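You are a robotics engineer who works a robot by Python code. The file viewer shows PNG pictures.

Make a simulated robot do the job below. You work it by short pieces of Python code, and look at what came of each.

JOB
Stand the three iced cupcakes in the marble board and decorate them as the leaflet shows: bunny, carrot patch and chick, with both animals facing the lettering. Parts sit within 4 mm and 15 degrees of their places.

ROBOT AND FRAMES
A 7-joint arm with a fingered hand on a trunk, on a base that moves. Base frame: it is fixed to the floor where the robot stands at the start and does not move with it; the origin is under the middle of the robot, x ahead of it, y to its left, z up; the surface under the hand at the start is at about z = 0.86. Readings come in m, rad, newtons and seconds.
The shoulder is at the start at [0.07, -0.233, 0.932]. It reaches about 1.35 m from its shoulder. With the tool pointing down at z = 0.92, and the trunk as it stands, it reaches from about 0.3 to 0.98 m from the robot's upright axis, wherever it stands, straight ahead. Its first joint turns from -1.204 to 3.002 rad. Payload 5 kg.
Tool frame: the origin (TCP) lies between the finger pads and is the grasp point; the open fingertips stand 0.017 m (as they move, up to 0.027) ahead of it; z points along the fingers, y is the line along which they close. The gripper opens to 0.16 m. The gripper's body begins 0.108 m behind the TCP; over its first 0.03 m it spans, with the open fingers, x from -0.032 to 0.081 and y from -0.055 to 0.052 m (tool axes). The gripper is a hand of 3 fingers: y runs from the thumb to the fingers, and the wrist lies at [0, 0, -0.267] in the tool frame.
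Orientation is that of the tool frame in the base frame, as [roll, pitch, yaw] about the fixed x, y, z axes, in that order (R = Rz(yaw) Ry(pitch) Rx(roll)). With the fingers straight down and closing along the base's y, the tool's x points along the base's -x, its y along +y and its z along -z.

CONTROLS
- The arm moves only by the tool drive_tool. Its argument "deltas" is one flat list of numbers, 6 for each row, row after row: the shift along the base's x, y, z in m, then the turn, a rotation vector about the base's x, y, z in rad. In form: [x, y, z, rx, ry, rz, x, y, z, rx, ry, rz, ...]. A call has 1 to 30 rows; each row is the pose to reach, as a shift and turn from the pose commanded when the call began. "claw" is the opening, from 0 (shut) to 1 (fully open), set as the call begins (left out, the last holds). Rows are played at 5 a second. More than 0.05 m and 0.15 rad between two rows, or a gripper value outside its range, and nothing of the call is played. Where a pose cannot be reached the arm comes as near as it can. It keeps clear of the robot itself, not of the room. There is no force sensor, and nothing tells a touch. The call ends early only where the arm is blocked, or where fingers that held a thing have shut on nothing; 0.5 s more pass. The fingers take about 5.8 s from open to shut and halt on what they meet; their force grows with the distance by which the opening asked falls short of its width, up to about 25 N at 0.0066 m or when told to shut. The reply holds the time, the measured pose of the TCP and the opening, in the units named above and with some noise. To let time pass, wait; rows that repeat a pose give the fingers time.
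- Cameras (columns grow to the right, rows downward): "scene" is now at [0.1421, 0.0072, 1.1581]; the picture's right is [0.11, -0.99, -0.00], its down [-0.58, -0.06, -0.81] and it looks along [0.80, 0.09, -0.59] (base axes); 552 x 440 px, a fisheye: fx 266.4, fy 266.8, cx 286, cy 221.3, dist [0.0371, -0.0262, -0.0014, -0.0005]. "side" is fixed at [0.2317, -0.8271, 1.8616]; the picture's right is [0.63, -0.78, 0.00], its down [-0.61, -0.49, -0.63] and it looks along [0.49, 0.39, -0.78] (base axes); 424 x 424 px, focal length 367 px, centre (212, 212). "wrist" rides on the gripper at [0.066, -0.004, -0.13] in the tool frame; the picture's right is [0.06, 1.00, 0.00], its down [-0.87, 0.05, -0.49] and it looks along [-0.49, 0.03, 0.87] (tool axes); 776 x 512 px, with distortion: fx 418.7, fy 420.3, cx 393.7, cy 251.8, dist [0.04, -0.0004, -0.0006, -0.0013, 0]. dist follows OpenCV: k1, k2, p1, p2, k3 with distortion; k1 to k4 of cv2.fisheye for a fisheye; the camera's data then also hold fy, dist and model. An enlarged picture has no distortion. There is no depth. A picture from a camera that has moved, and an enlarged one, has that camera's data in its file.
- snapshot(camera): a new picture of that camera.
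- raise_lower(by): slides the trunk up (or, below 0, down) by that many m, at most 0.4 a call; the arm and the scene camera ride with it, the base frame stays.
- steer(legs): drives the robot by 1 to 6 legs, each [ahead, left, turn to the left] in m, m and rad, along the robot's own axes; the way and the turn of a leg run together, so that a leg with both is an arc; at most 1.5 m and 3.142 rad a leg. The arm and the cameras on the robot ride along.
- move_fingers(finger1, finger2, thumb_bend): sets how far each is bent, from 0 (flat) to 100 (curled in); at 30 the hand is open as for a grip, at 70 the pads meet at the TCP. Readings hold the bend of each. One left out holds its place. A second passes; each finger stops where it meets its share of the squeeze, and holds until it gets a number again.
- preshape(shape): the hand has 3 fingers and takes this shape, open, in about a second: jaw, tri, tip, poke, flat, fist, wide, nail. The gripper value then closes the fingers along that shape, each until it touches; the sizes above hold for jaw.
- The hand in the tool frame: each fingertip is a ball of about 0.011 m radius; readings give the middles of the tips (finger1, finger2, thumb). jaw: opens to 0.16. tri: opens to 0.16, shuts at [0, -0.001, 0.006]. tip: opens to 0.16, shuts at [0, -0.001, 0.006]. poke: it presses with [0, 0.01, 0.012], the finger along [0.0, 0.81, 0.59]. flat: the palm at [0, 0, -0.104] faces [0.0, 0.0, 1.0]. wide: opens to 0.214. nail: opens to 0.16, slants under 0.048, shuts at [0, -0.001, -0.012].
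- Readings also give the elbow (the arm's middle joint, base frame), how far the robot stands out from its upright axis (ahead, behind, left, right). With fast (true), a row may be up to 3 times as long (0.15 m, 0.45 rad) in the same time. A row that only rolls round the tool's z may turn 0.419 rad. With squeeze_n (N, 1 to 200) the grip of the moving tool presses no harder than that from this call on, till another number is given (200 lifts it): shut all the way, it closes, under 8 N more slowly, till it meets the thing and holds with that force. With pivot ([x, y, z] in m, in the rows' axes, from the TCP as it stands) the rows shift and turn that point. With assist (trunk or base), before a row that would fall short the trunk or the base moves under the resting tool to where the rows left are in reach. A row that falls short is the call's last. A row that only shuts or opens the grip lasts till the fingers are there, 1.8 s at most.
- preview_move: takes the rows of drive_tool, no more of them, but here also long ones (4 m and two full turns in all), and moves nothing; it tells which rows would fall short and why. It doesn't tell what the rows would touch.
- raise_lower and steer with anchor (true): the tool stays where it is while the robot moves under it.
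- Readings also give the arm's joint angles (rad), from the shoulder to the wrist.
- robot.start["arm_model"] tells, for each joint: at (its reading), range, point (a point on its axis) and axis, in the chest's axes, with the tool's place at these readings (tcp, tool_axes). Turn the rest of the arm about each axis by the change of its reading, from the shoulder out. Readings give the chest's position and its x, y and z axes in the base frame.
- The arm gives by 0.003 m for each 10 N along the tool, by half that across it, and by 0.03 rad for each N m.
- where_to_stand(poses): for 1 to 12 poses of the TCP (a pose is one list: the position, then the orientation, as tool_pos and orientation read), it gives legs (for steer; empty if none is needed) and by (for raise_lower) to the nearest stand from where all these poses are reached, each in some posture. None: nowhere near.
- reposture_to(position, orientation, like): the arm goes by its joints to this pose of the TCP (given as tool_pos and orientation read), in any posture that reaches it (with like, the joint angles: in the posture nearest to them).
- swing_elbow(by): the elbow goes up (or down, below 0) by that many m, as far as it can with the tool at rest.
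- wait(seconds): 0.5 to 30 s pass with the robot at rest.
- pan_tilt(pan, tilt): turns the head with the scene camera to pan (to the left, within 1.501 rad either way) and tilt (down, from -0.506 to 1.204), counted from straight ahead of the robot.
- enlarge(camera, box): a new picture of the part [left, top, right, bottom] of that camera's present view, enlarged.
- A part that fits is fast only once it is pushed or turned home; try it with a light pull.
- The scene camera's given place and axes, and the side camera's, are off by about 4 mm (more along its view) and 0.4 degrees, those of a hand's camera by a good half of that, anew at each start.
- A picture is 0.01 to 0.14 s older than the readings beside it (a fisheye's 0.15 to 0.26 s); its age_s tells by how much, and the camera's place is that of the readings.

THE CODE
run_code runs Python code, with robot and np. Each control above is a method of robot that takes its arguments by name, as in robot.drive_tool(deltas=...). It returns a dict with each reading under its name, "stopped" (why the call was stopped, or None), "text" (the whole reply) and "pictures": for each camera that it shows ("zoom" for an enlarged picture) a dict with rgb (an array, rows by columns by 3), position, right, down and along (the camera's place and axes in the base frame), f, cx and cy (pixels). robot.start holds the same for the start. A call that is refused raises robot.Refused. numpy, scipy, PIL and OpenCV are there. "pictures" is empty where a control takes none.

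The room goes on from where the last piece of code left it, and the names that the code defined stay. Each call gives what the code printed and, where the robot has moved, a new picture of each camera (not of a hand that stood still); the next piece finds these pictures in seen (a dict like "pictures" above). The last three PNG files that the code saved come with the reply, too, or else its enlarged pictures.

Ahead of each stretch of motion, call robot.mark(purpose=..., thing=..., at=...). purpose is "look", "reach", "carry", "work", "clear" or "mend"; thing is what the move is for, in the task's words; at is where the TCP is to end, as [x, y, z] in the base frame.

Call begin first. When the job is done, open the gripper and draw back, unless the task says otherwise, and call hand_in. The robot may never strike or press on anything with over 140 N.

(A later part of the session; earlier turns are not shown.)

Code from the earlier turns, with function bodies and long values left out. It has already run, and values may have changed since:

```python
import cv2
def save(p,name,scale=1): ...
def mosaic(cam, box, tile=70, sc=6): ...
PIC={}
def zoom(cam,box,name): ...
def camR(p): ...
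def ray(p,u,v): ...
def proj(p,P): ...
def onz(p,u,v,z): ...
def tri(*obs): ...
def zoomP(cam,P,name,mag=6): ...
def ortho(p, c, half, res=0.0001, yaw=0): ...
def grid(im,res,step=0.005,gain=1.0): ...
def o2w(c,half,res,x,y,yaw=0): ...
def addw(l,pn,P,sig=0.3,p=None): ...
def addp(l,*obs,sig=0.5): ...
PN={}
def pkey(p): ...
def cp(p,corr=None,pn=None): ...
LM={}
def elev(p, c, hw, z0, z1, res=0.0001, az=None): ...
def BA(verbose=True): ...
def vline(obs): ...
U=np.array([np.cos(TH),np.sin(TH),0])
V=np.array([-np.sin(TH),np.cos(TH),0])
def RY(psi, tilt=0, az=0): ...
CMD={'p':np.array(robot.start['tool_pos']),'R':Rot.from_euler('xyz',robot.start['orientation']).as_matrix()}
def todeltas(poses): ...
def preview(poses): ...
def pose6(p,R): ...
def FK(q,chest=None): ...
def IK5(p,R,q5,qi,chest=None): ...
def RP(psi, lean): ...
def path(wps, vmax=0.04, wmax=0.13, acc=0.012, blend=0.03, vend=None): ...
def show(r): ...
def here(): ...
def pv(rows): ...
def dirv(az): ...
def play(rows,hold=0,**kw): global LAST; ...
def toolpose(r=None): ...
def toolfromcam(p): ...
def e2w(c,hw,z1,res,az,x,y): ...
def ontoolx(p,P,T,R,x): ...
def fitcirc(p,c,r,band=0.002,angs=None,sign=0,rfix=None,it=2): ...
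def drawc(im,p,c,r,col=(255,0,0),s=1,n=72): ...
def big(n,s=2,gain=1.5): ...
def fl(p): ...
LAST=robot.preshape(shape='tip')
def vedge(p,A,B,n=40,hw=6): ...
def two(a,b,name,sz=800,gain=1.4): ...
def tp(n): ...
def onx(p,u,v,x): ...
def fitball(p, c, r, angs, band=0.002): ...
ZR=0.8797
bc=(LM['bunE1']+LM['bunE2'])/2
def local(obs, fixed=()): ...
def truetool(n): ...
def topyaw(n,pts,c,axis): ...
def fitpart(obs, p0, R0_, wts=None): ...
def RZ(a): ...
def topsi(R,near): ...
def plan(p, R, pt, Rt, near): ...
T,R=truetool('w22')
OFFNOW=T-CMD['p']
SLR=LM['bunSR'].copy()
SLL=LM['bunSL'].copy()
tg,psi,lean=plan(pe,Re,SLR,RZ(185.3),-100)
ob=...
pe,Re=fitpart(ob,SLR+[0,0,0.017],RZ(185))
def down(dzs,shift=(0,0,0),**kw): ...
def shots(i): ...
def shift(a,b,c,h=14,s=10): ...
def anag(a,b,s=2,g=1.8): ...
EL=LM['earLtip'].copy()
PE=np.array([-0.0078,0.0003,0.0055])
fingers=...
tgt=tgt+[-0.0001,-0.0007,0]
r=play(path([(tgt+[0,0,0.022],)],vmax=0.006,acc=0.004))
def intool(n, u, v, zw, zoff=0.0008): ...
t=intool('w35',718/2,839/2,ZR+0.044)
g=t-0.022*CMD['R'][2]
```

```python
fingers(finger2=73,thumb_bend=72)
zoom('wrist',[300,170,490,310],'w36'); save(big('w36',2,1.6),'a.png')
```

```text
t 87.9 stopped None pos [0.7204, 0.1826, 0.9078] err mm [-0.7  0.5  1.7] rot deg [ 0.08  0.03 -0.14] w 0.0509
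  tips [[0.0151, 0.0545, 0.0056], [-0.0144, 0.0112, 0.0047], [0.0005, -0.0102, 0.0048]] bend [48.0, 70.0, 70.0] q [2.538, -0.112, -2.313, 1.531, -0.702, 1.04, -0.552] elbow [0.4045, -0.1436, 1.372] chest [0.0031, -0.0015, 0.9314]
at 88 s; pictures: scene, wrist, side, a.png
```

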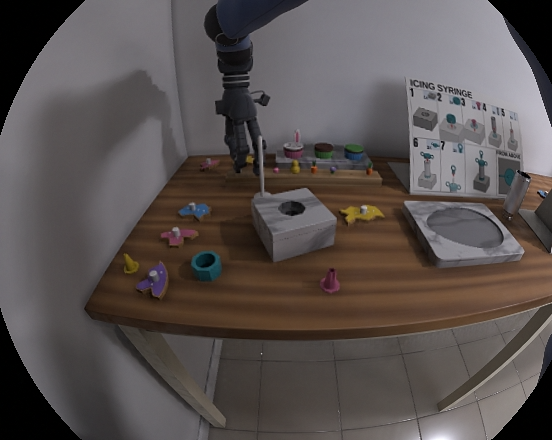

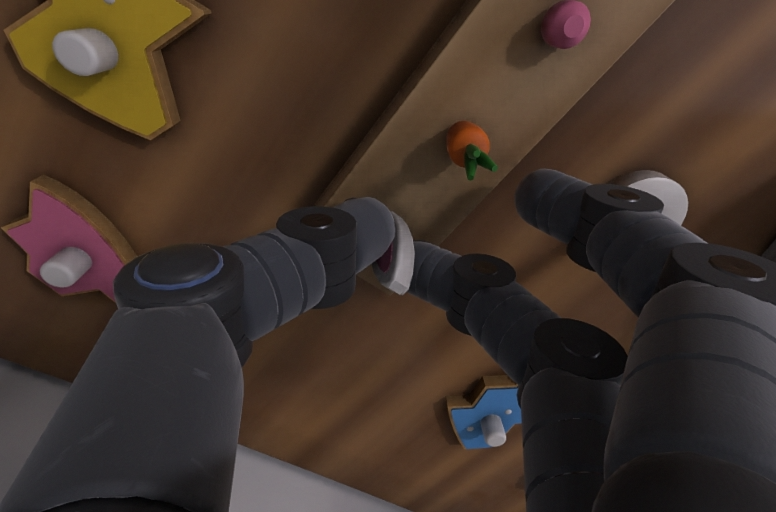

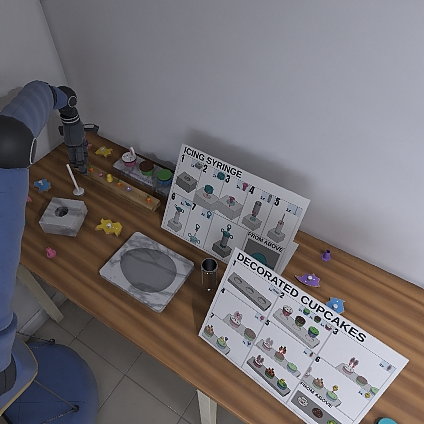

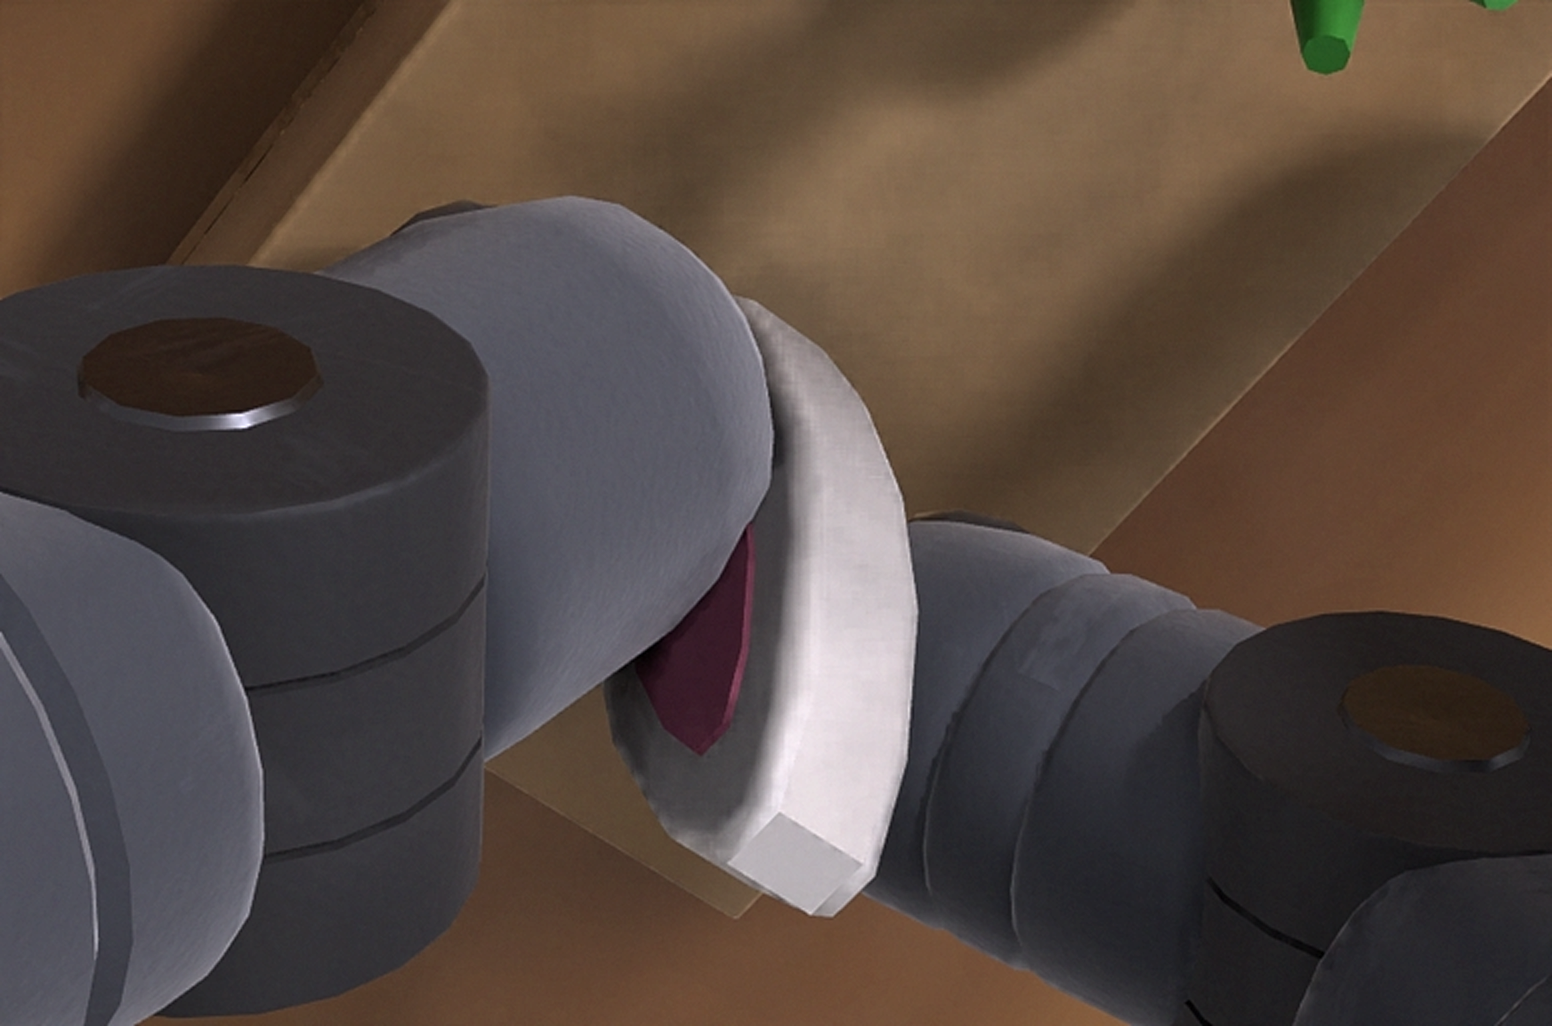

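```python
robot.mark(purpose='carry',thing='second bunny ear',at=fl(SLL+[0,0,0.0275]))
play(path([(CMD['p']+[0,0,0.03],)],vmax=0.008,acc=0.002))
zoom('wrist',[300,150,490,310],'w37'); save(big('w37',2.4,1.6),'a.png')
zoomP('scene',EL,'s37',12); zoomP('side',EL,'d37',12); two('s37','d37','c.png',900,1.6)
```

```text
t 90.0 stopped None pos [0.72, 0.1834, 0.9357] err mm [-1.1  1.3 -0.4] rot deg [ 0.08  0.03 -0.14] w 0.0492
  tips [[0.0151, 0.0545, 0.0056], [-0.0141, 0.013, 0.0031], [-0.0003, -0.0085, 0.0031]] bend [48.0, 69.0, 72.0] q [2.567, -0.119, -2.318, 1.497, -0.714, 1.091, -0.574] elbow [0.3927, -0.1394, 1.3841] chest [0.003, -0.0015, 0.9314]
  !! joints allow a turn about the tool's z of [3.84, -2.793]
at 90 s; pictures: scene, wrist, side, a.png, c.png
```

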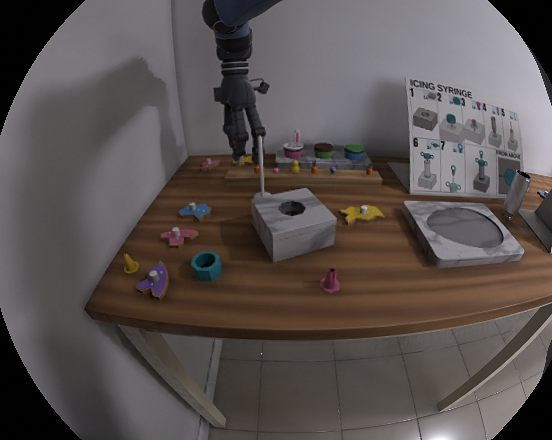

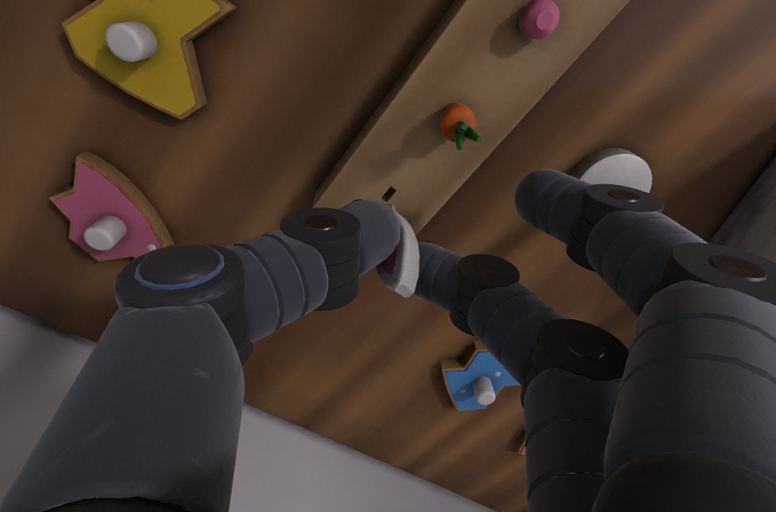

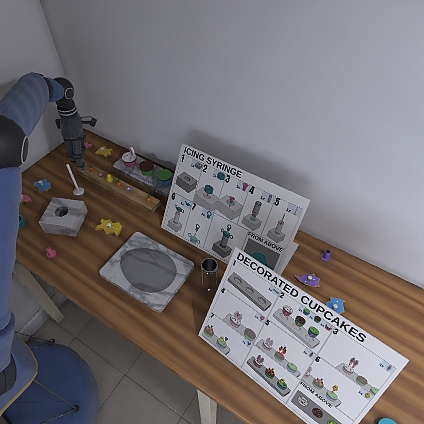

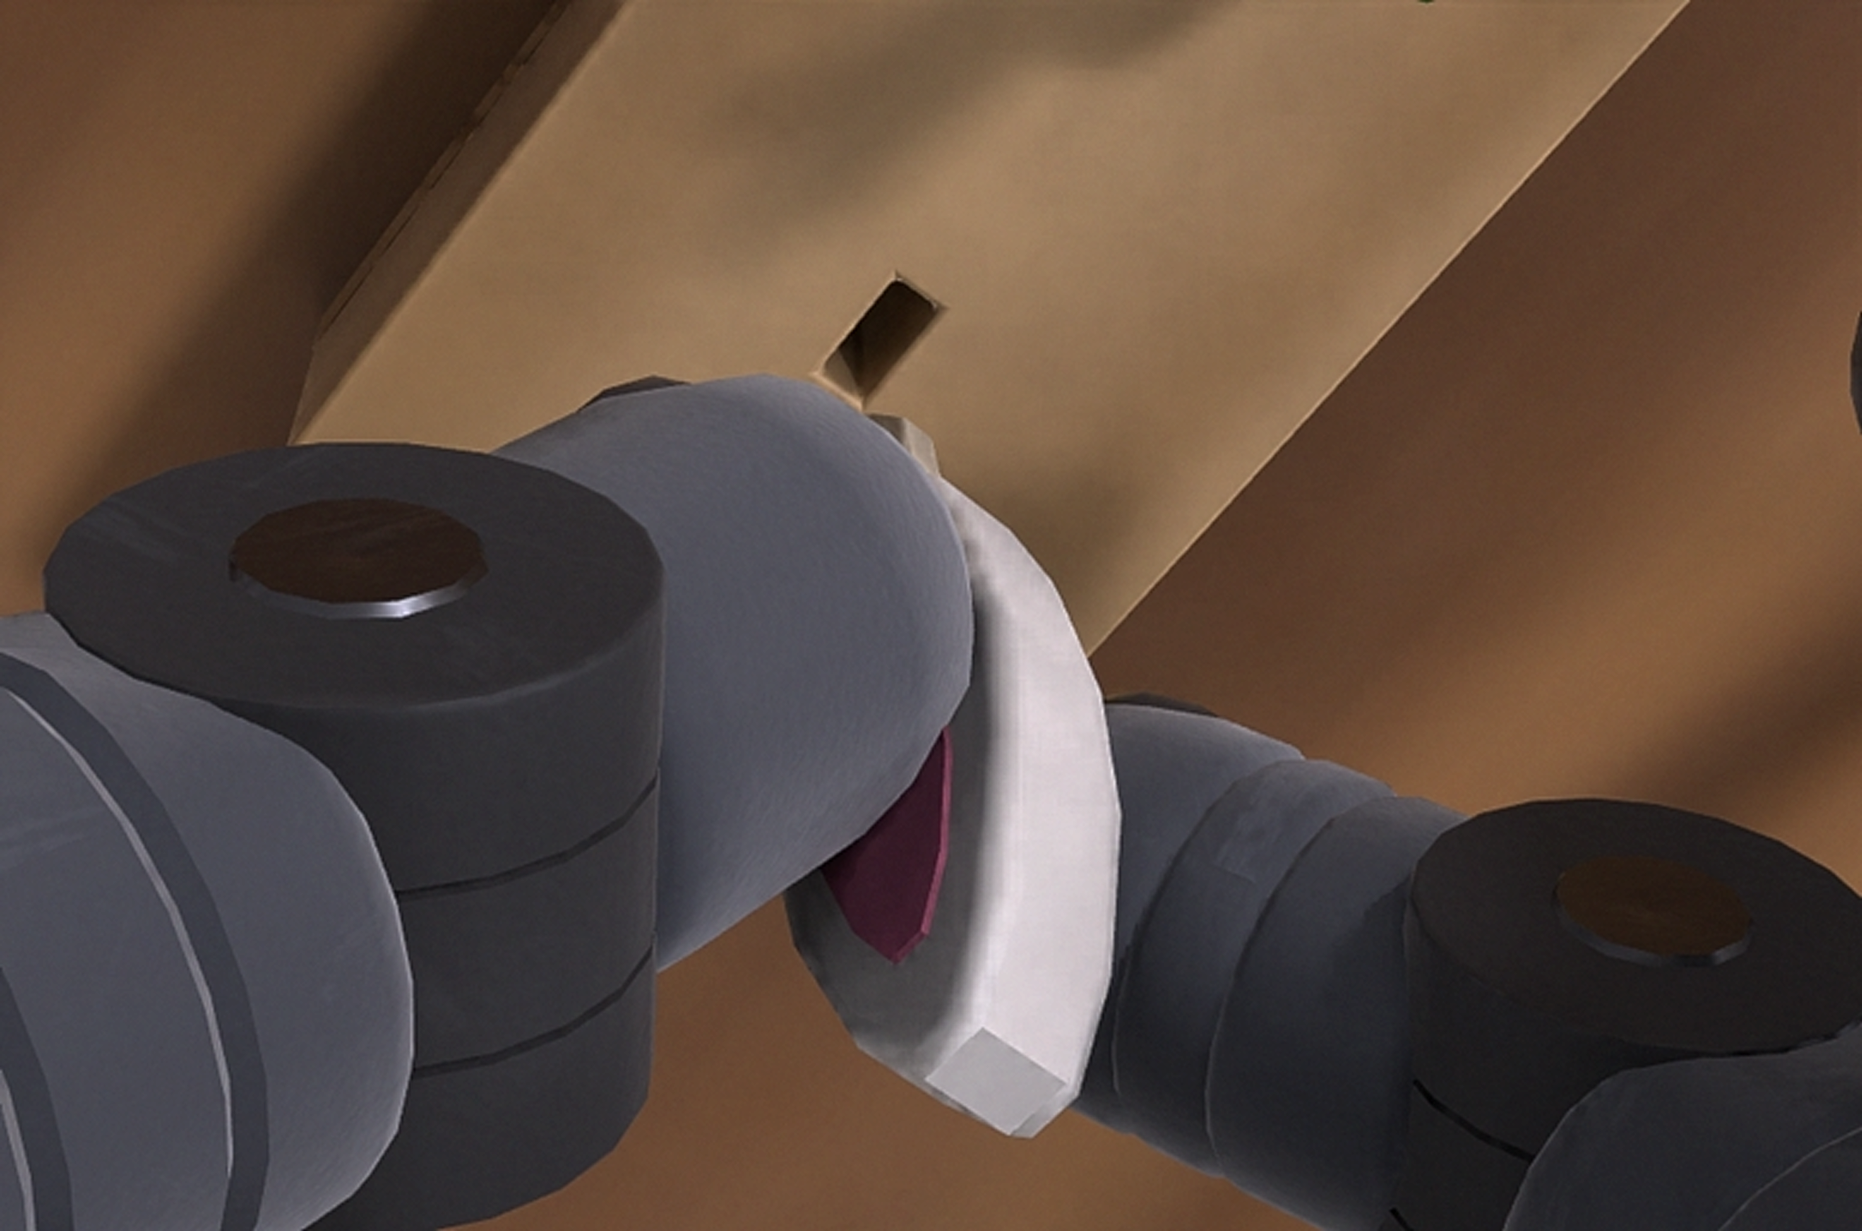

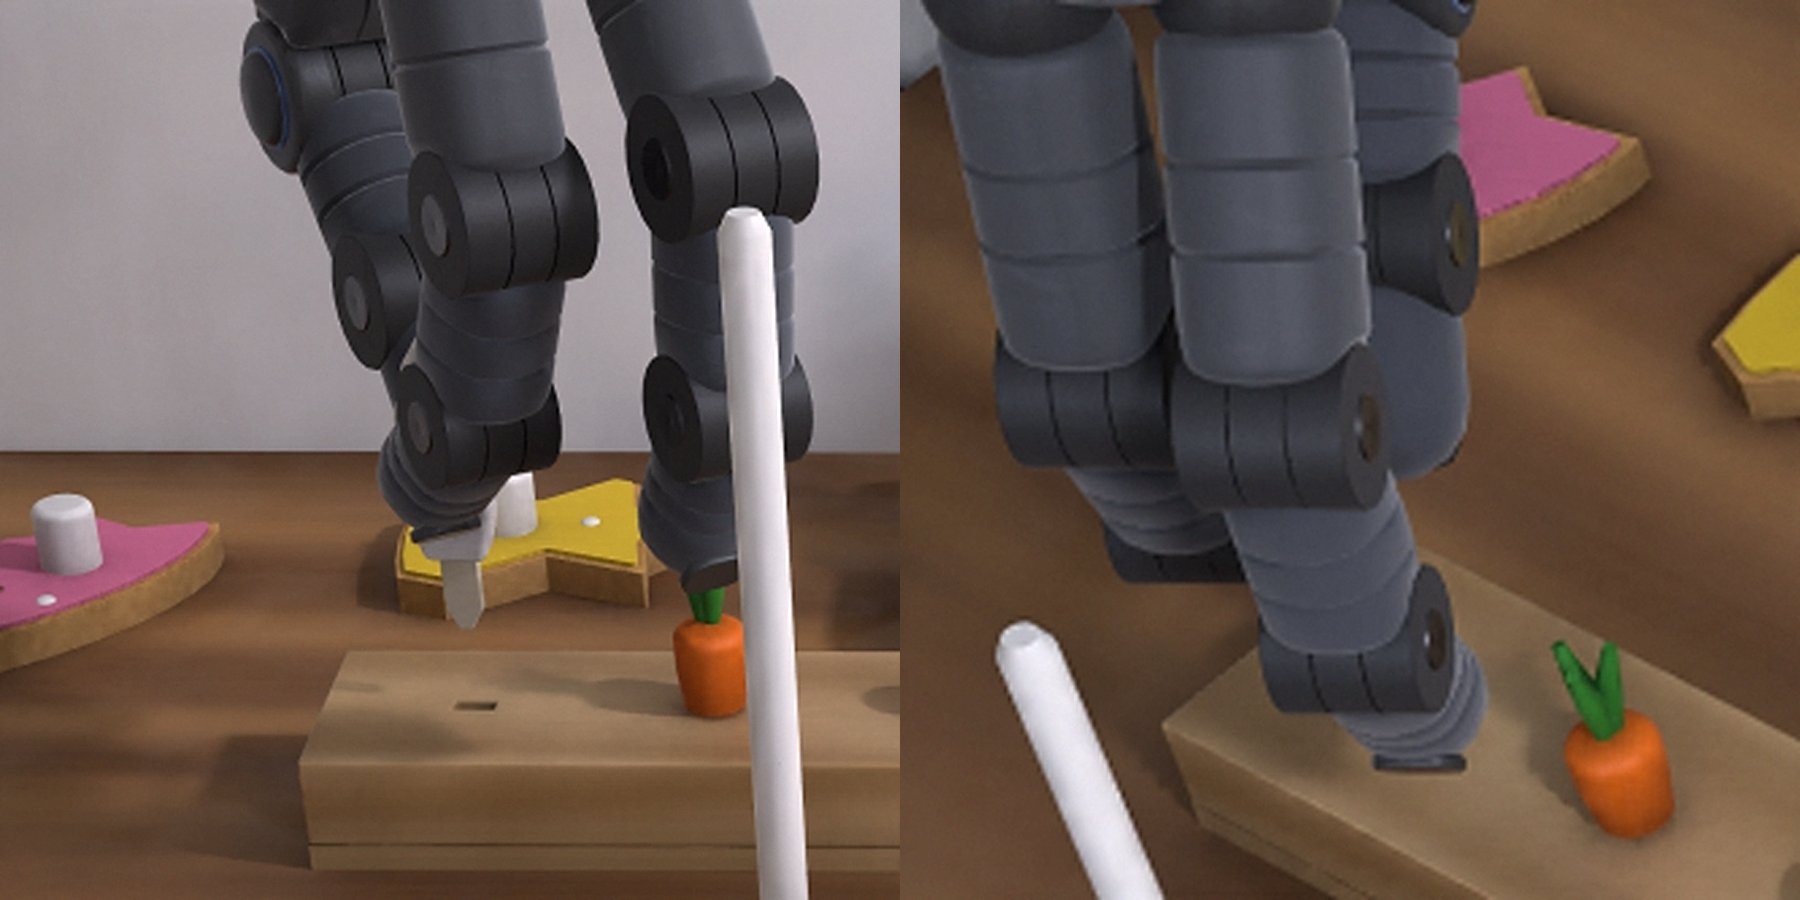

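```python
k=2.4;a_=552/900;b_=424/900
def regscene(n,ref='s0r',P=None,h=30):
    # turns a scene picture's camera so that a static spot matches a picture that is already fitted
    p=cp(n,pn=np.zeros(6)); r_=cp(ref); errs=[]
    for Q in P:
        A=elev(r_,Q,0.012,Q[2]-0.012,Q[2]+0.012,0.0001).astype(np.float32).mean(2); B=elev(p,Q,0.017,Q[2]-0.017,Q[2]+0.017,0.0001).astype(np.float32).mean(2)
        _,q,_,l=cv2.minMaxLoc(cv2.matchTemplate(B,A,cv2.TM_CCOEFF_NORMED)); e=(np.array(l)-50)*0.1; print('  reg',e,round(q,2))
        if q>0.7: errs.append(e)
    e=np.mean(errs,0)*1e-3; Q=np.mean(P,0); d=Q-p['position']; az=np.arctan2(d[1],d[0]); w=np.array([np.sin(az)*e[0],-np.cos(az)*e[0],-e[1]])
    rv=np.cross(d+w,d)/(d@d); PN[pkey(PIC[n])]=np.r_[0,0,0,camR(PIC[n]).T@rv]
PLG=tri((cp('s0r'),260/2,412/2),(cp('d0brown'),684/2.5,662/2.5))[0]
regscene('s37',P=[PLG-[0,0,0.004]])
print(tri((cp('w37'),881/k,342/k),(cp('s37'),476*a_,706*a_)))
LM['slotL']=onz(cp('w37'),881/k,342/k,ZR)
X=local([('slotL','w37',881/k,342/k),('slotL','s37',476*a_,706*a_)],fixed=('slotL',))
ob=[((2.5,-1.8,44),'w37',983/k,1027/k),((-2.5,-1.8,44),'w37',1066/k,1083/k),((-2.5,1.8,44),'w37',1010/k,1134/k),((2.5,1.8,44),'w37',926/k,1079/k),
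    ((1.1,-3.4,-11.5),'w37',904/k,418/k),((0,0,-14.3),'s37',466*a_,627*a_)]
pe,Re=fitpart(ob,np.r_[EL[:2],ZR+0.03],RZ(2))
T,R=truetool('w37'); OFFNOW=T-CMD['p']; print(OFFNOW)
# the bunny as it stands now
for l,uv in (('bunE1',(276,615)),('bunE2',(388,673)),('bunN',(281,691)),('bunSL',(331,565))): print(l,(onz(cp('d33'),uv[0]*b_,uv[1]*b_,LM[l][2])-LM[l])*1000)
tg,psi,lean=plan(pe,Re,SLL+[-0.0005,-0.0002,0],RZ(184.5),-50); print(tg,psi,lean)
# a rough model of the hand
FT=np.array([[0.0105,0.047,-0.051,0.030,-0.013],[0.022,0.054,-0.052,0.040,-0.014],[0.044,0.066,-0.054,0.059,-0.0145],[0.06,0.068,-0.055,0.069,-0.016],[0.0905,0.068,-0.056,0.085,-0.018]])
TT=np.array([[0.008,0.0455,-0.054,0.021,-0.018],[0.0238,0.0555,-0.055,0.0345,-0.0185],[0.046,0.069,-0.056,0.0526,-0.0174],[0.092,0.069,-0.056,0.087,-0.018]])
def handballs(y1,y2,yt):
    B=[]
    for nm,x,y,TB,sg,r in(('f1',0.015,y1,FT,1,0.0102),('f2',-0.015,y2,FT,1,0.0102),('th',0,abs(yt),TT,-1,0.0115)):
        v=[np.interp(y,TB[:,0],TB[:,j]) for j in range(1,5)]
        tip=np.array([x,sg*y,0.006 if sg>0 else 0.005]);dip=np.array([x,sg*v[2],v[3]]);pip=np.array([x,sg*v[0],v[1]]);ba=np.array([x,sg*0.035,-0.105])
        for a,b,rr,pn in((tip,dip,r,'distal'),(dip,pip,r+0.001,'mid'),(pip,ba,r+0.0025,'prox')):
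            for t in np.linspace(0,1,9): B.append((nm+pn,a*(1-t)+b*t,rr))
        for c,rr,hw,pn in((dip,r+0.0003,r+0.0022,'DIP'),(pip,r+0.0015,r+0.0035,'PIP')):
            for s in(-1,1):
                for a in np.linspace(0,6.28,16,endpoint=False): B.append((nm+pn,c+[s*hw,rr*np.cos(a),rr*np.sin(a)],0))
    for y in(-0.028,0.028): B.append(('body',np.array([0,y,-0.13]),0.03))
    B+= [('cam',np.array([0.075,-0.004,-0.14]),0.02),('box',np.array([-0.04,0,-0.14]),0.016)]
    return B
def earpts(p,az):
    zs=np.arange(0,45,1.);hw=np.interp(zs,[0,8,18,28,37,44],[6,7.7,8.5,7.9,5.6,1.8])
    P=np.array([[sx*3.5,t*h,z] for z,h in zip(zs,hw) for sx in(-1,0,1) for t in np.linspace(-1,1,9)])*1e-3; return p+P@RZ(az).T
PROF={'car':([0,8,13,16,18,19,33],[6,6.8,7,6.8,4,2.5,5.5]),'nose':([0,2,9.3,13],[5.5,6.5,6.5,3]),'chick':([0,5,10,15,19,22,26,30,34],[7,11,11.8,10.5,6.5,7,8,7,1]),'flower':([0,7,9,12,15,17],[4.5,5,7.5,8.5,7,2]),'cake':([-30,-10,0,0.01,0.02,0.03,0.04],[23,27.5,26.5,22,17,12,6])}
def revpts(p,kind):
    z0,r0=PROF[kind]; zs=np.unique(np.r_[np.arange(z0[0],z0[-1],1.),z0]); rs=np.interp(zs,z0,r0); a=np.linspace(0,6.283,72 if kind=='cake' else 36,endpoint=False)
    return p+np.array([[r*np.cos(t),r*np.sin(t),z] for z,r in zip(zs,rs) for t in a])*1e-3
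def clear(T,psi,lean,tips,obst):
    R=RP(psi,lean); B=handballs(*tips); C=np.array([b[1] for b in B])@R.T+T; rr=np.array([b[2] for b in B]); out={}
    d=0.0775-(C-LM['holeL'])@U-rr; out['wall']=(round(d.min()*1e3,1),B[d.argmin()][0])
    d=(C-np.array([0.85,-0.2165,0]))@V-rr; out['leaflet']=(round(d.min()*1e3,1),B[d.argmin()][0])
    for n,P in obst.items():
        d=np.linalg.norm(C[:,None]-P[None],axis=2).min(1)-rr; out[n]=(round(d.min()*1e3,1),B[d.argmin()][0])
    return {k_:(float(v[0]),v[1]) for k_,v in out.items() if v[0]<25}
OB={'earR':earpts(SLR,185),'bunny':revpts(bc,'cake')}
for tips in((0.0545,0.013,0.0085),(0.0545,0.020,0.018)): print(clear(tg+OFFNOW,psi,lean,tips,OB))
```

```text
reg [-0.3  0. ] 0.55
numpy/_core/fromnumeric.py:3860: RuntimeWarning: Mean of empty slice.
  return _methods._mean(a, axis=axis, dtype=dtype,
numpy/_core/_methods.py:144: RuntimeWarning: invalid value encountered in scalar divide
  ret = ret.dtype.type(ret / rcount)
Traceback (most recent call last):
  File "code59", line 12, in <module>
    regscene('s37',P=[PLG-[0,0,0.004]])
    ~~~~~~~~^^^^^^^^^^^^^^^^^^^^^^^^^^^
  File "code59", line 9, in regscene
    e=np.mean(errs,0)*1e-3; Q=np.mean(P,0); d=Q-p['position']; az=np.arctan2(d[1],d[0]); w=np.array([np.sin(az)*e[0],-np.cos(az)*e[0],-e[1]])
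                                                                                                                ~^^^
IndexError: invalid index to scalar variable.
at 90 s; pictures: none, as the robot has not moved
```

```python
LM['slotL']=onz(cp('w37'),881/k,342/k,ZR)
X=local([('slotL','w37',881/k,342/k),('slotL','s37',476*a_,706*a_)],fixed=('slotL',))
ob=[((2.5,-1.8,44),'w37',983/k,1027/k),((-2.5,-1.8,44),'w37',1066/k,1083/k),((-2.5,1.8,44),'w37',1010/k,1134/k),((2.5,1.8,44),'w37',926/k,1079/k),
    ((1.1,-3.4,-11.5),'w37',904/k,418/k),((0,0,-14.3),'s37',466*a_,627*a_)]
pe,Re=fitpart(ob,np.r_[EL[:2],ZR+0.03],RZ(2))
T,R=truetool('w37'); OFFNOW=T-CMD['p']; print(OFFNOW)
for l,uv in (('bunE1',(276,615)),('bunE2',(388,673)),('bunN',(281,691)),('bunSL',(331,565))): print(l,(onz(cp('d33'),uv[0]*b_,uv[1]*b_,LM[l][2])-LM[l])*1000)
tg,psi,lean=plan(pe,Re,SLL+[-0.0005,-0.0002,0],RZ(184.5),-50); print(tg,psi,lean)
FT=np.array([[0.0105,0.047,-0.051,0.030,-0.013],[0.022,0.054,-0.052,0.040,-0.014],[0.044,0.066,-0.054,0.059,-0.0145],[0.06,0.068,-0.055,0.069,-0.016],[0.0905,0.068,-0.056,0.085,-0.018]])
TT=np.array([[0.008,0.0455,-0.054,0.021,-0.018],[0.0238,0.0555,-0.055,0.0345,-0.0185],[0.046,0.069,-0.056,0.0526,-0.0174],[0.092,0.069,-0.056,0.087,-0.018]])
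def handballs(y1,y2,yt):
    B=[]
    for nm,x,y,TB,sg,r in(('f1',0.015,y1,FT,1,0.0102),('f2',-0.015,y2,FT,1,0.0102),('th',0,abs(yt),TT,-1,0.0115)):
        v=[np.interp(y,TB[:,0],TB[:,j]) for j in range(1,5)]
        tip=np.array([x,sg*y,0.006 if sg>0 else 0.005]);dip=np.array([x,sg*v[2],v[3]]);pip=np.array([x,sg*v[0],v[1]]);ba=np.array([x,sg*0.035,-0.105])
        for a,b,rr,pn in((tip,dip,r,'distal'),(dip,pip,r+0.001,'mid'),(pip,ba,r+0.0025,'prox')):
            for t in np.linspace(0,1,9): B.append((nm+pn,a*(1-t)+b*t,rr))
        for c,rr,hw,pn in((dip,r+0.0003,r+0.0022,'DIP'),(pip,r+0.0015,r+0.0035,'PIP')):
            for s in(-1,1):
                for a in np.linspace(0,6.28,16,endpoint=False): B.append((nm+pn,c+[s*hw,rr*np.cos(a),rr*np.sin(a)],0))
    for y in(-0.028,0.028): B.append(('body',np.array([0,y,-0.13]),0.03))
    B+= [('cam',np.array([0.075,-0.004,-0.14]),0.02),('box',np.array([-0.04,0,-0.14]),0.016)]
    return B
def earpts(p,az):
    zs=np.arange(0,45,1.);hw=np.interp(zs,[0,8,18,28,37,44],[6,7.7,8.5,7.9,5.6,1.8])
    P=np.array([[sx*3.5,t*h,z] for z,h in zip(zs,hw) for sx in(-1,0,1) for t in np.linspace(-1,1,9)])*1e-3; return p+P@RZ(az).T
PROF={'car':([0,8,13,16,18,19,33],[6,6.8,7,6.8,4,2.5,5.5]),'nose':([0,2,9.3,13],[5.5,6.5,6.5,3]),'chick':([0,5,10,15,19,22,26,30,34],[7,11,11.8,10.5,6.5,7,8,7,1]),'flower':([0,7,9,12,15,17],[4.5,5,7.5,8.5,7,2]),'cake':([-30,-10,0,0.01,0.02,0.03,0.04],[23,27.5,26.5,22,17,12,6])}
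def revpts(p,kind):
    z0,r0=PROF[kind]; zs=np.unique(np.r_[np.arange(z0[0],z0[-1],1.),z0]); rs=np.interp(zs,z0,r0); a=np.linspace(0,6.283,72 if kind=='cake' else 36,endpoint=False)
    return p+np.array([[r*np.cos(t),r*np.sin(t),z] for z,r in zip(zs,rs) for t in a])*1e-3
def clear(T,psi,lean,tips,obst):
    R=RP(psi,lean); B=handballs(*tips); C=np.array([b[1] for b in B])@R.T+T; rr=np.array([b[2] for b in B]); out={}
    d=0.0775-(C-LM['holeL'])@U-rr; out['wall']=(round(d.min()*1e3,1),B[d.argmin()][0])
    d=(C-np.array([0.85,-0.2165,0]))@V-rr; out['leaflet']=(round(d.min()*1e3,1),B[d.argmin()][0])
    for n,P in obst.items():
        d=np.linalg.norm(C[:,None]-P[None],axis=2).min(1)-rr; out[n]=(round(d.min()*1e3,1),B[d.argmin()][0])
    return {k_:(float(v[0]),v[1]) for k_,v in out.items() if v[0]<25}
OB={'earR':earpts(SLR,185),'bunny':revpts(bc,'cake'),'plunger':np.array([np.r_[PLG[:2],z] for z in np.arange(0.86,1.004,0.004)])}
for tips in((0.0545,0.013,0.0085),(0.0545,0.020,0.018),(0.02,0.013,0.0085)): print(clear(tg+OFFNOW,psi,lean,tips,OB))
```

```text
res mm [0.   0.05]
res/sig [0.7 0.9 0.5 0.5 0.1 0.4] sd mm [0.11 0.1  0.27] deg [0.09 0.1  0.52]
base [0.7134 0.1901 0.9096] lean deg [-4.   -0.74] front az 1.7
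[-0.0007  0.0028 -0.    ]
bunE1 [-0.3502 -0.2942  0.    ]
bunE2 [-0.4868 -0.3078  0.    ]
bunN [-0.6749 -0.5025  0.    ]
bunSL [-0.7077 -0.5628  0.    ]
[0.8466 0.0797 0.9361] -46.69566094277721 [-6.9299 -1.3991]
{'wall': (14.9, 'f2PIP'), 'earR': (5.3, 'thdistal'), 'bunny': (8.9, 'thdistal')}
{'wall': (11.6, 'f2PIP'), 'earR': (8.3, 'thdistal'), 'bunny': (7.9, 'thdistal')}
{'wall': (14.9, 'f2PIP'), 'earR': (5.3, 'thdistal'), 'bunny': (8.9, 'thdistal')}
at 90 s; pictures: none, as the robot has not moved
```

```python
tg=tg+OFFNOW-np.array([0.0002,0.0018,0.0005])
rows=path([(CMD['p']+[0.005,0,0.04],122),(tg+[-0.02,0.01,0.055],psi,lean),(tg+[0,0,0.021],)],wmax=0.145,acc=0.02,blend=0.025); print(len(rows))
if pv(np.vstack([rows[2::3],rows[-1],np.r_[tg,psi,lean]])):
    play(rows)
    zoom('wrist',[300,150,490,310],'w38'); save(big('w38',2.4,1.6),'a.png')
    zoomP('scene',SLL+[0,0,0.015],'s38',12); zoomP('side',SLL+[0,0,0.025],'d38',14); two('s38','d38','c.png',900,1.6)
```

```text
24
10 rows: every row is in reach
t 95.4 stopped None pos [0.847, 0.0818, 0.9573] err mm [1.3 1.  0.8] rot deg [-0.02 -0.15  0.17] w 0.0487
  tips [[0.0151, 0.0545, 0.0056], [-0.0141, 0.013, 0.0031], [-0.0003, -0.0085, 0.0031]] bend [48.0, 69.0, 72.0] q [2.372, 0.059, -2.131, 1.333, -1.22, 0.777, 2.042] elbow [0.4755, -0.2342, 1.3214] chest [0.0045, -0.002, 0.9309]
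  !! joints allow a turn about the tool's z of [1.047, -5.411]
at 95 s; pictures: scene, wrist, side, a.png, c.png
```

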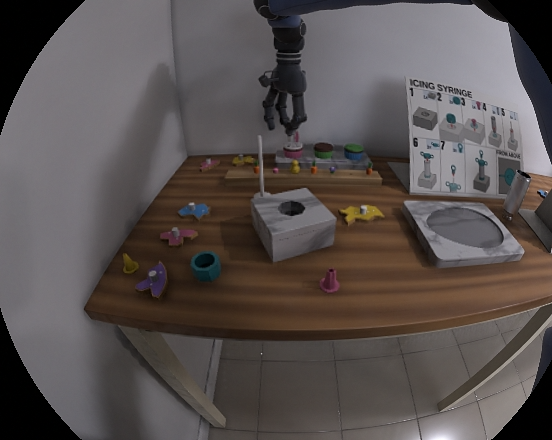

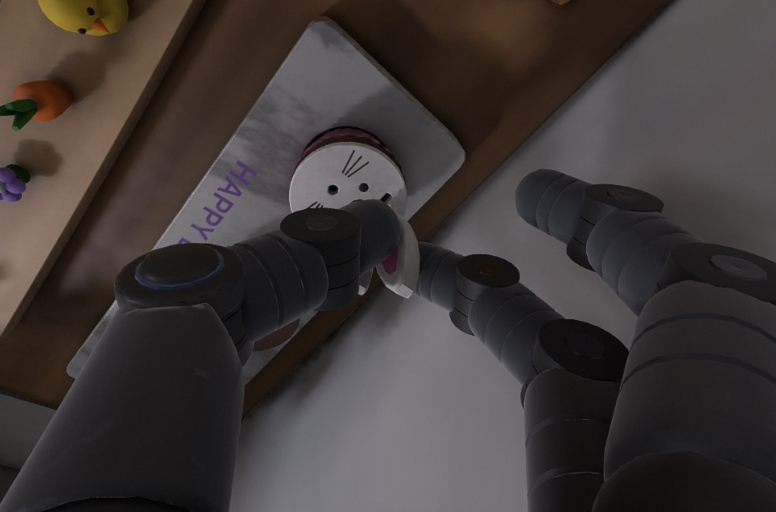

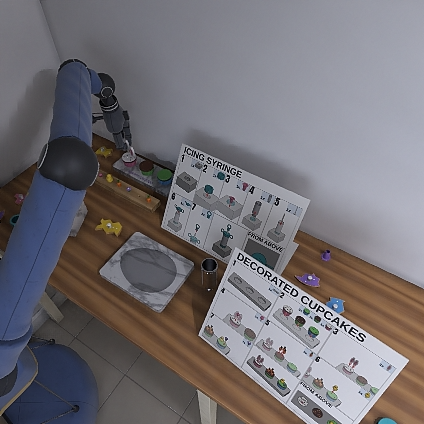

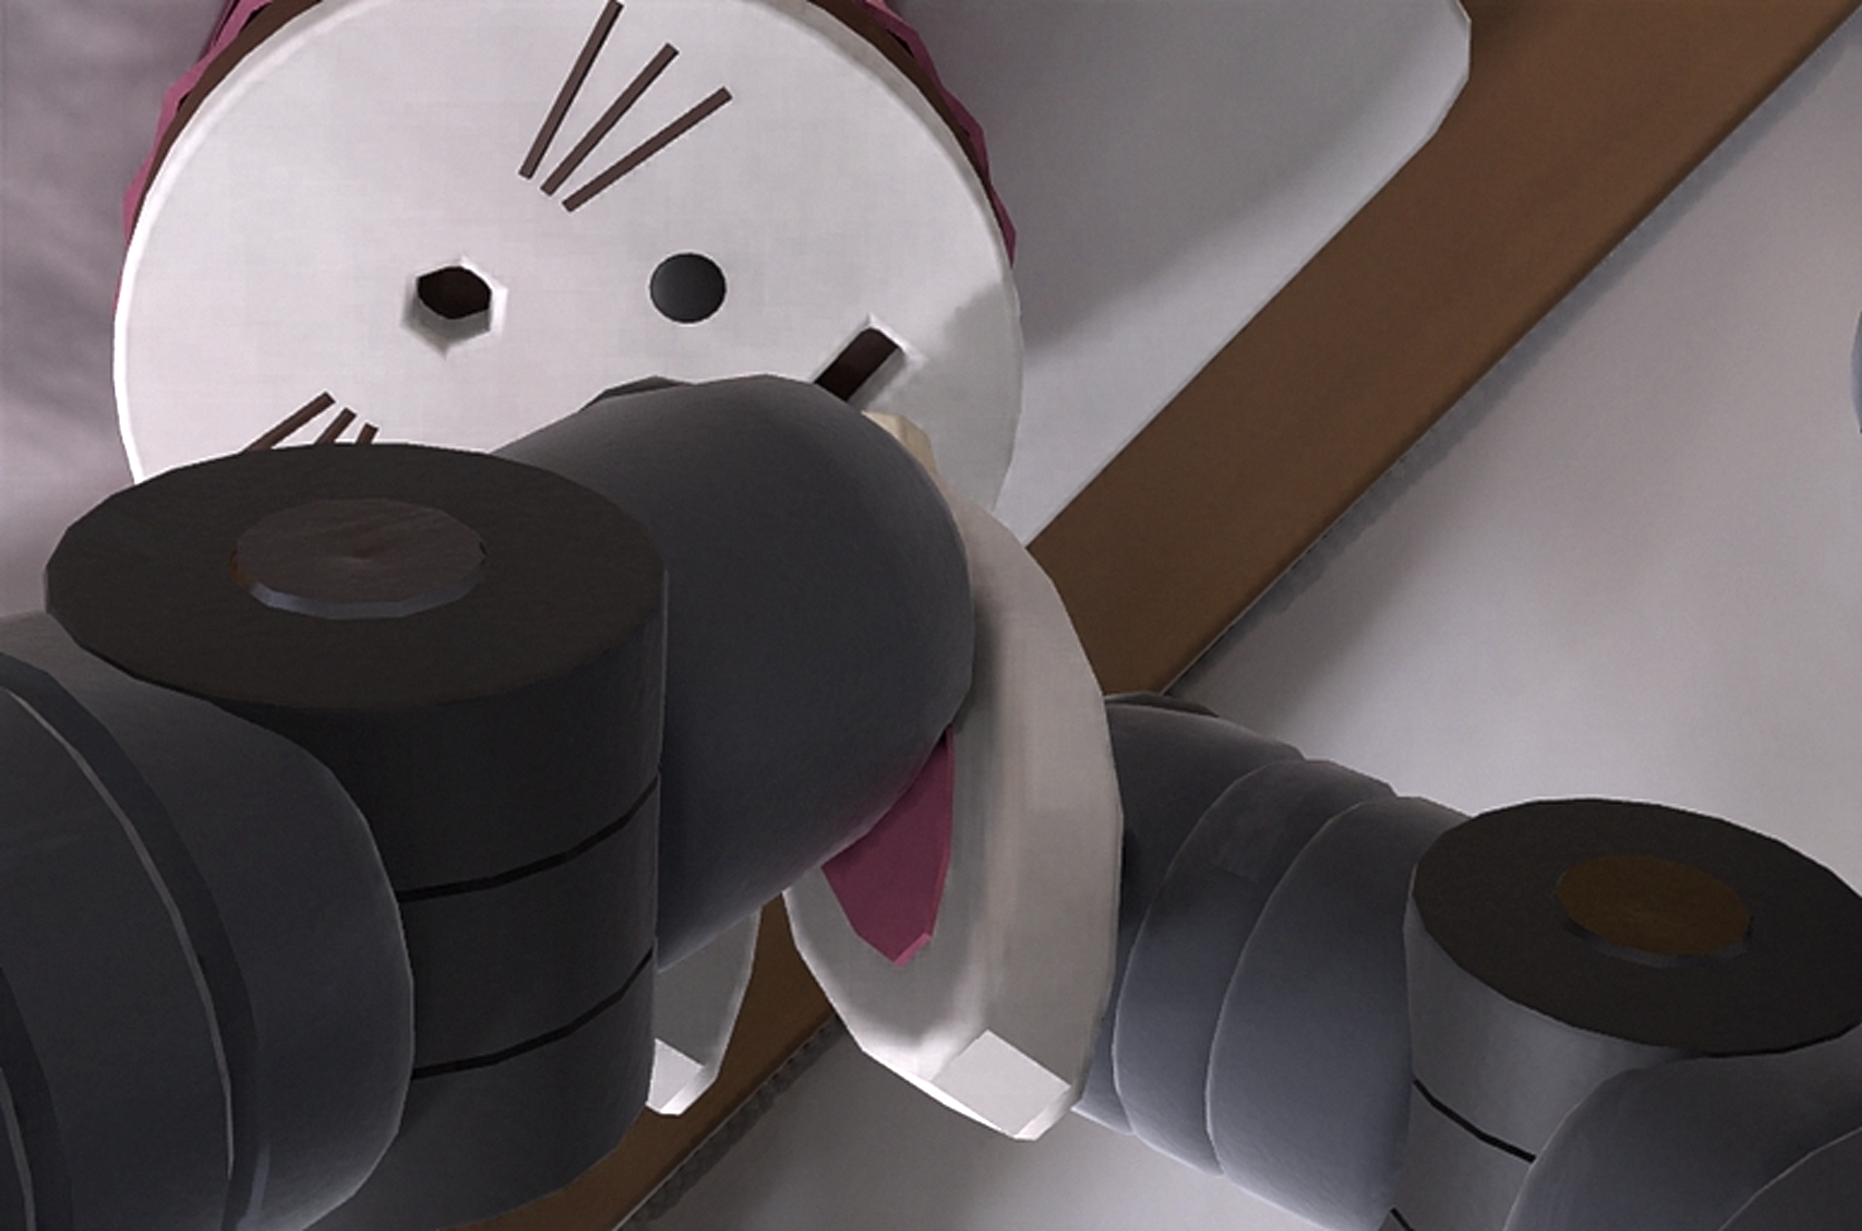

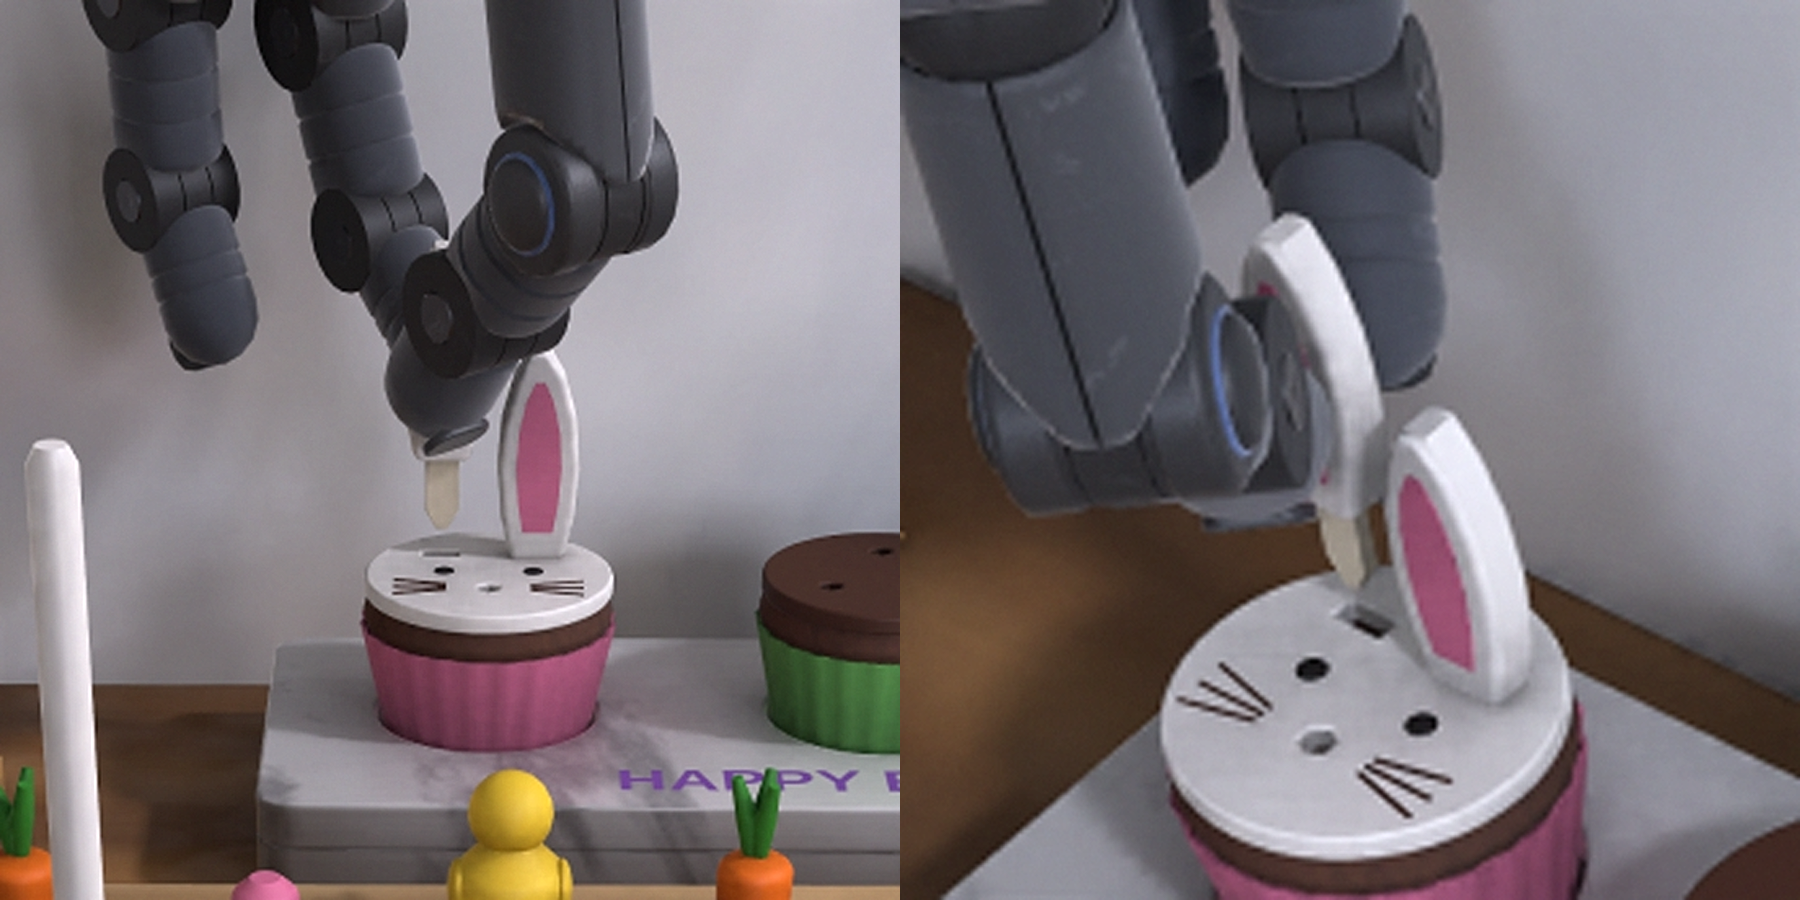

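```python
dd=np.mean([onz(cp('d38'),u*b_,v*b_,LM[l][2])-LM[l] for l,(u,v) in (('bunE1',(411,668)),('bunE2',(521,723.5)),('bunN',(418,742)),('bunSL',(464,620)))],0); print(dd*1000)
for l in('bunE1','bunE2','bunN','bunSL','bunSR'): LM[l]=LM[l]+dd
SLL=LM['bunSL'].copy();SLR=LM['bunSR'].copy(); LM['bunSLe']=SLL+0.0044*dirv(94.3)
X=local([('bunE1','w38',687.5/k,288/k),('bunN','w38',454/k,305/k),('bunSLe','w38',895/k,335/k),('bunE1','s38',444*a_,570*a_),('bunE2','s38',533*a_,571*a_),('bunSL','s38',440.5*a_,552.5*a_),
         ('tip','s38',442*a_,528.5*a_),('tip','d38',455*b_,586*b_)],fixed=('bunE1','bunE2','bunN','bunSL','bunSLe'))
print('tip',(X['tip']-SLL)*1000)
ob=[((2.5,-1.8,44),'w38',987/k,1030/k),((-2.5,-1.8,44),'w38',1070/k,1086/k),((-2.5,1.8,44),'w38',1014/k,1137/k),((2.5,1.8,44),'w38',931/k,1081/k),
    ((1.1,-3.4,-11.5),'w38',897/k,415/k),((0,0,-14.3),'s38',442*a_,528.5*a_),((0,0,-14.3),'d38',455*b_,586*b_),((0,0,44),'d38',380*b_,229*b_)]
pe,Re=fitpart(ob,SLL+[0,0,0.02],RZ(185)); print('model tip',(pe+Re@[0,0,-0.0143]-SLL)*1000)
T,R=truetool('w38'); OFFNOW=T-CMD['p']; print(OFFNOW)
tg,psi,lean=plan(pe,Re,SLL,RZ(184.4),-50); print(tg-CMD['p'],psi,lean)
```

```text
[-0.6348 -0.4029  0.    ]
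res mm [0.01 0.07 0.08 0.08 0.1  0.11 0.27 0.27]
tip [-0.4063 -0.1364  5.7182]
res/sig [0.9 0.4 1.1 0.7 0.8 3.4 3.7 2.6] sd mm [0.1  0.07 0.18] deg [0.07 0.08 0.52]
base [0.8559 0.0781 0.9304] lean deg [ 1.05 -0.09] front az -175.9
model tip [0.8224 0.0753 6.0976]
[0.001  0.002  0.0009]
[-0.0016 -0.0001 -0.0206] -46.37442599326387 [-7.9759 -1.3493]
at 95 s; pictures: none, as the robot has not moved
```

```python
def crop(n,P,half,sz=600,gain=1.7,lines=(),dots=()):
    p=cp(n); c=proj(p,P); D=(P-p['position'])@p['along']; h=half*p['f']/D; s=sz/(2*h)
    M=np.array([[s,0,sz/2-s*(c[0]-.5)],[0,s,sz/2-s*(c[1]-.5)]]); im=np.clip(cv2.warpAffine(p['rgb'],M,(sz,sz),flags=cv2.INTER_CUBIC).astype(float)*gain,0,255).astype(np.uint8)
    T=lambda Q:tuple(int(round(x*8)) for x in (proj(p,Q)-c)*s+sz/2)
    for A,B,col in lines: cv2.line(im,T(A),T(B),col,1,cv2.LINE_AA,3)
    for A,col in dots: cv2.circle(im,T(A),16,col,-1,cv2.LINE_AA,3)
    CROP[n]=(c,s,sz); return im
CROP={}
def uncrop(n,x,y): c,s,sz=CROP[n]; return (n,c[0]+(x%sz-sz/2)/s,c[1]+(y%sz-sz/2)/s)
def peglines(p,R,L=14.3,sh=11.3,col=(255,0,0)):
    out=[]
    for x in(-1.15,1.15):
        pts=[p+R@np.array(q)*1e-3 for q in((x,3.4,0),(x,3.4,-sh),(x,1.2,-L),(x,-1.2,-L),(x,-3.4,-sh),(x,-3.4,0))]
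        out+=[(pts[i],pts[i+1],col) for i in range(5)]
    return out
def slotlines(p,az,col=(0,200,0)):
    pts=[p+RZ(az)@np.array(q)*1e-3 for q in((2.2,4.4,0),(2.2,-4.4,0),(-2.2,-4.4,0),(-2.2,4.4,0))]; return [(pts[i],pts[(i+1)%4],col) for i in range(4)]
Ls=peglines(pe,Re)+slotlines(SLL,184.4)
save(np.vstack([np.hstack([crop(n,SLL+[0,0,0.007],0.013,lines=l) for n in('w38','s38','d38')]) for l in((),Ls)]),'a.png')
```

```text
at 95 s; pictures: a.png
```

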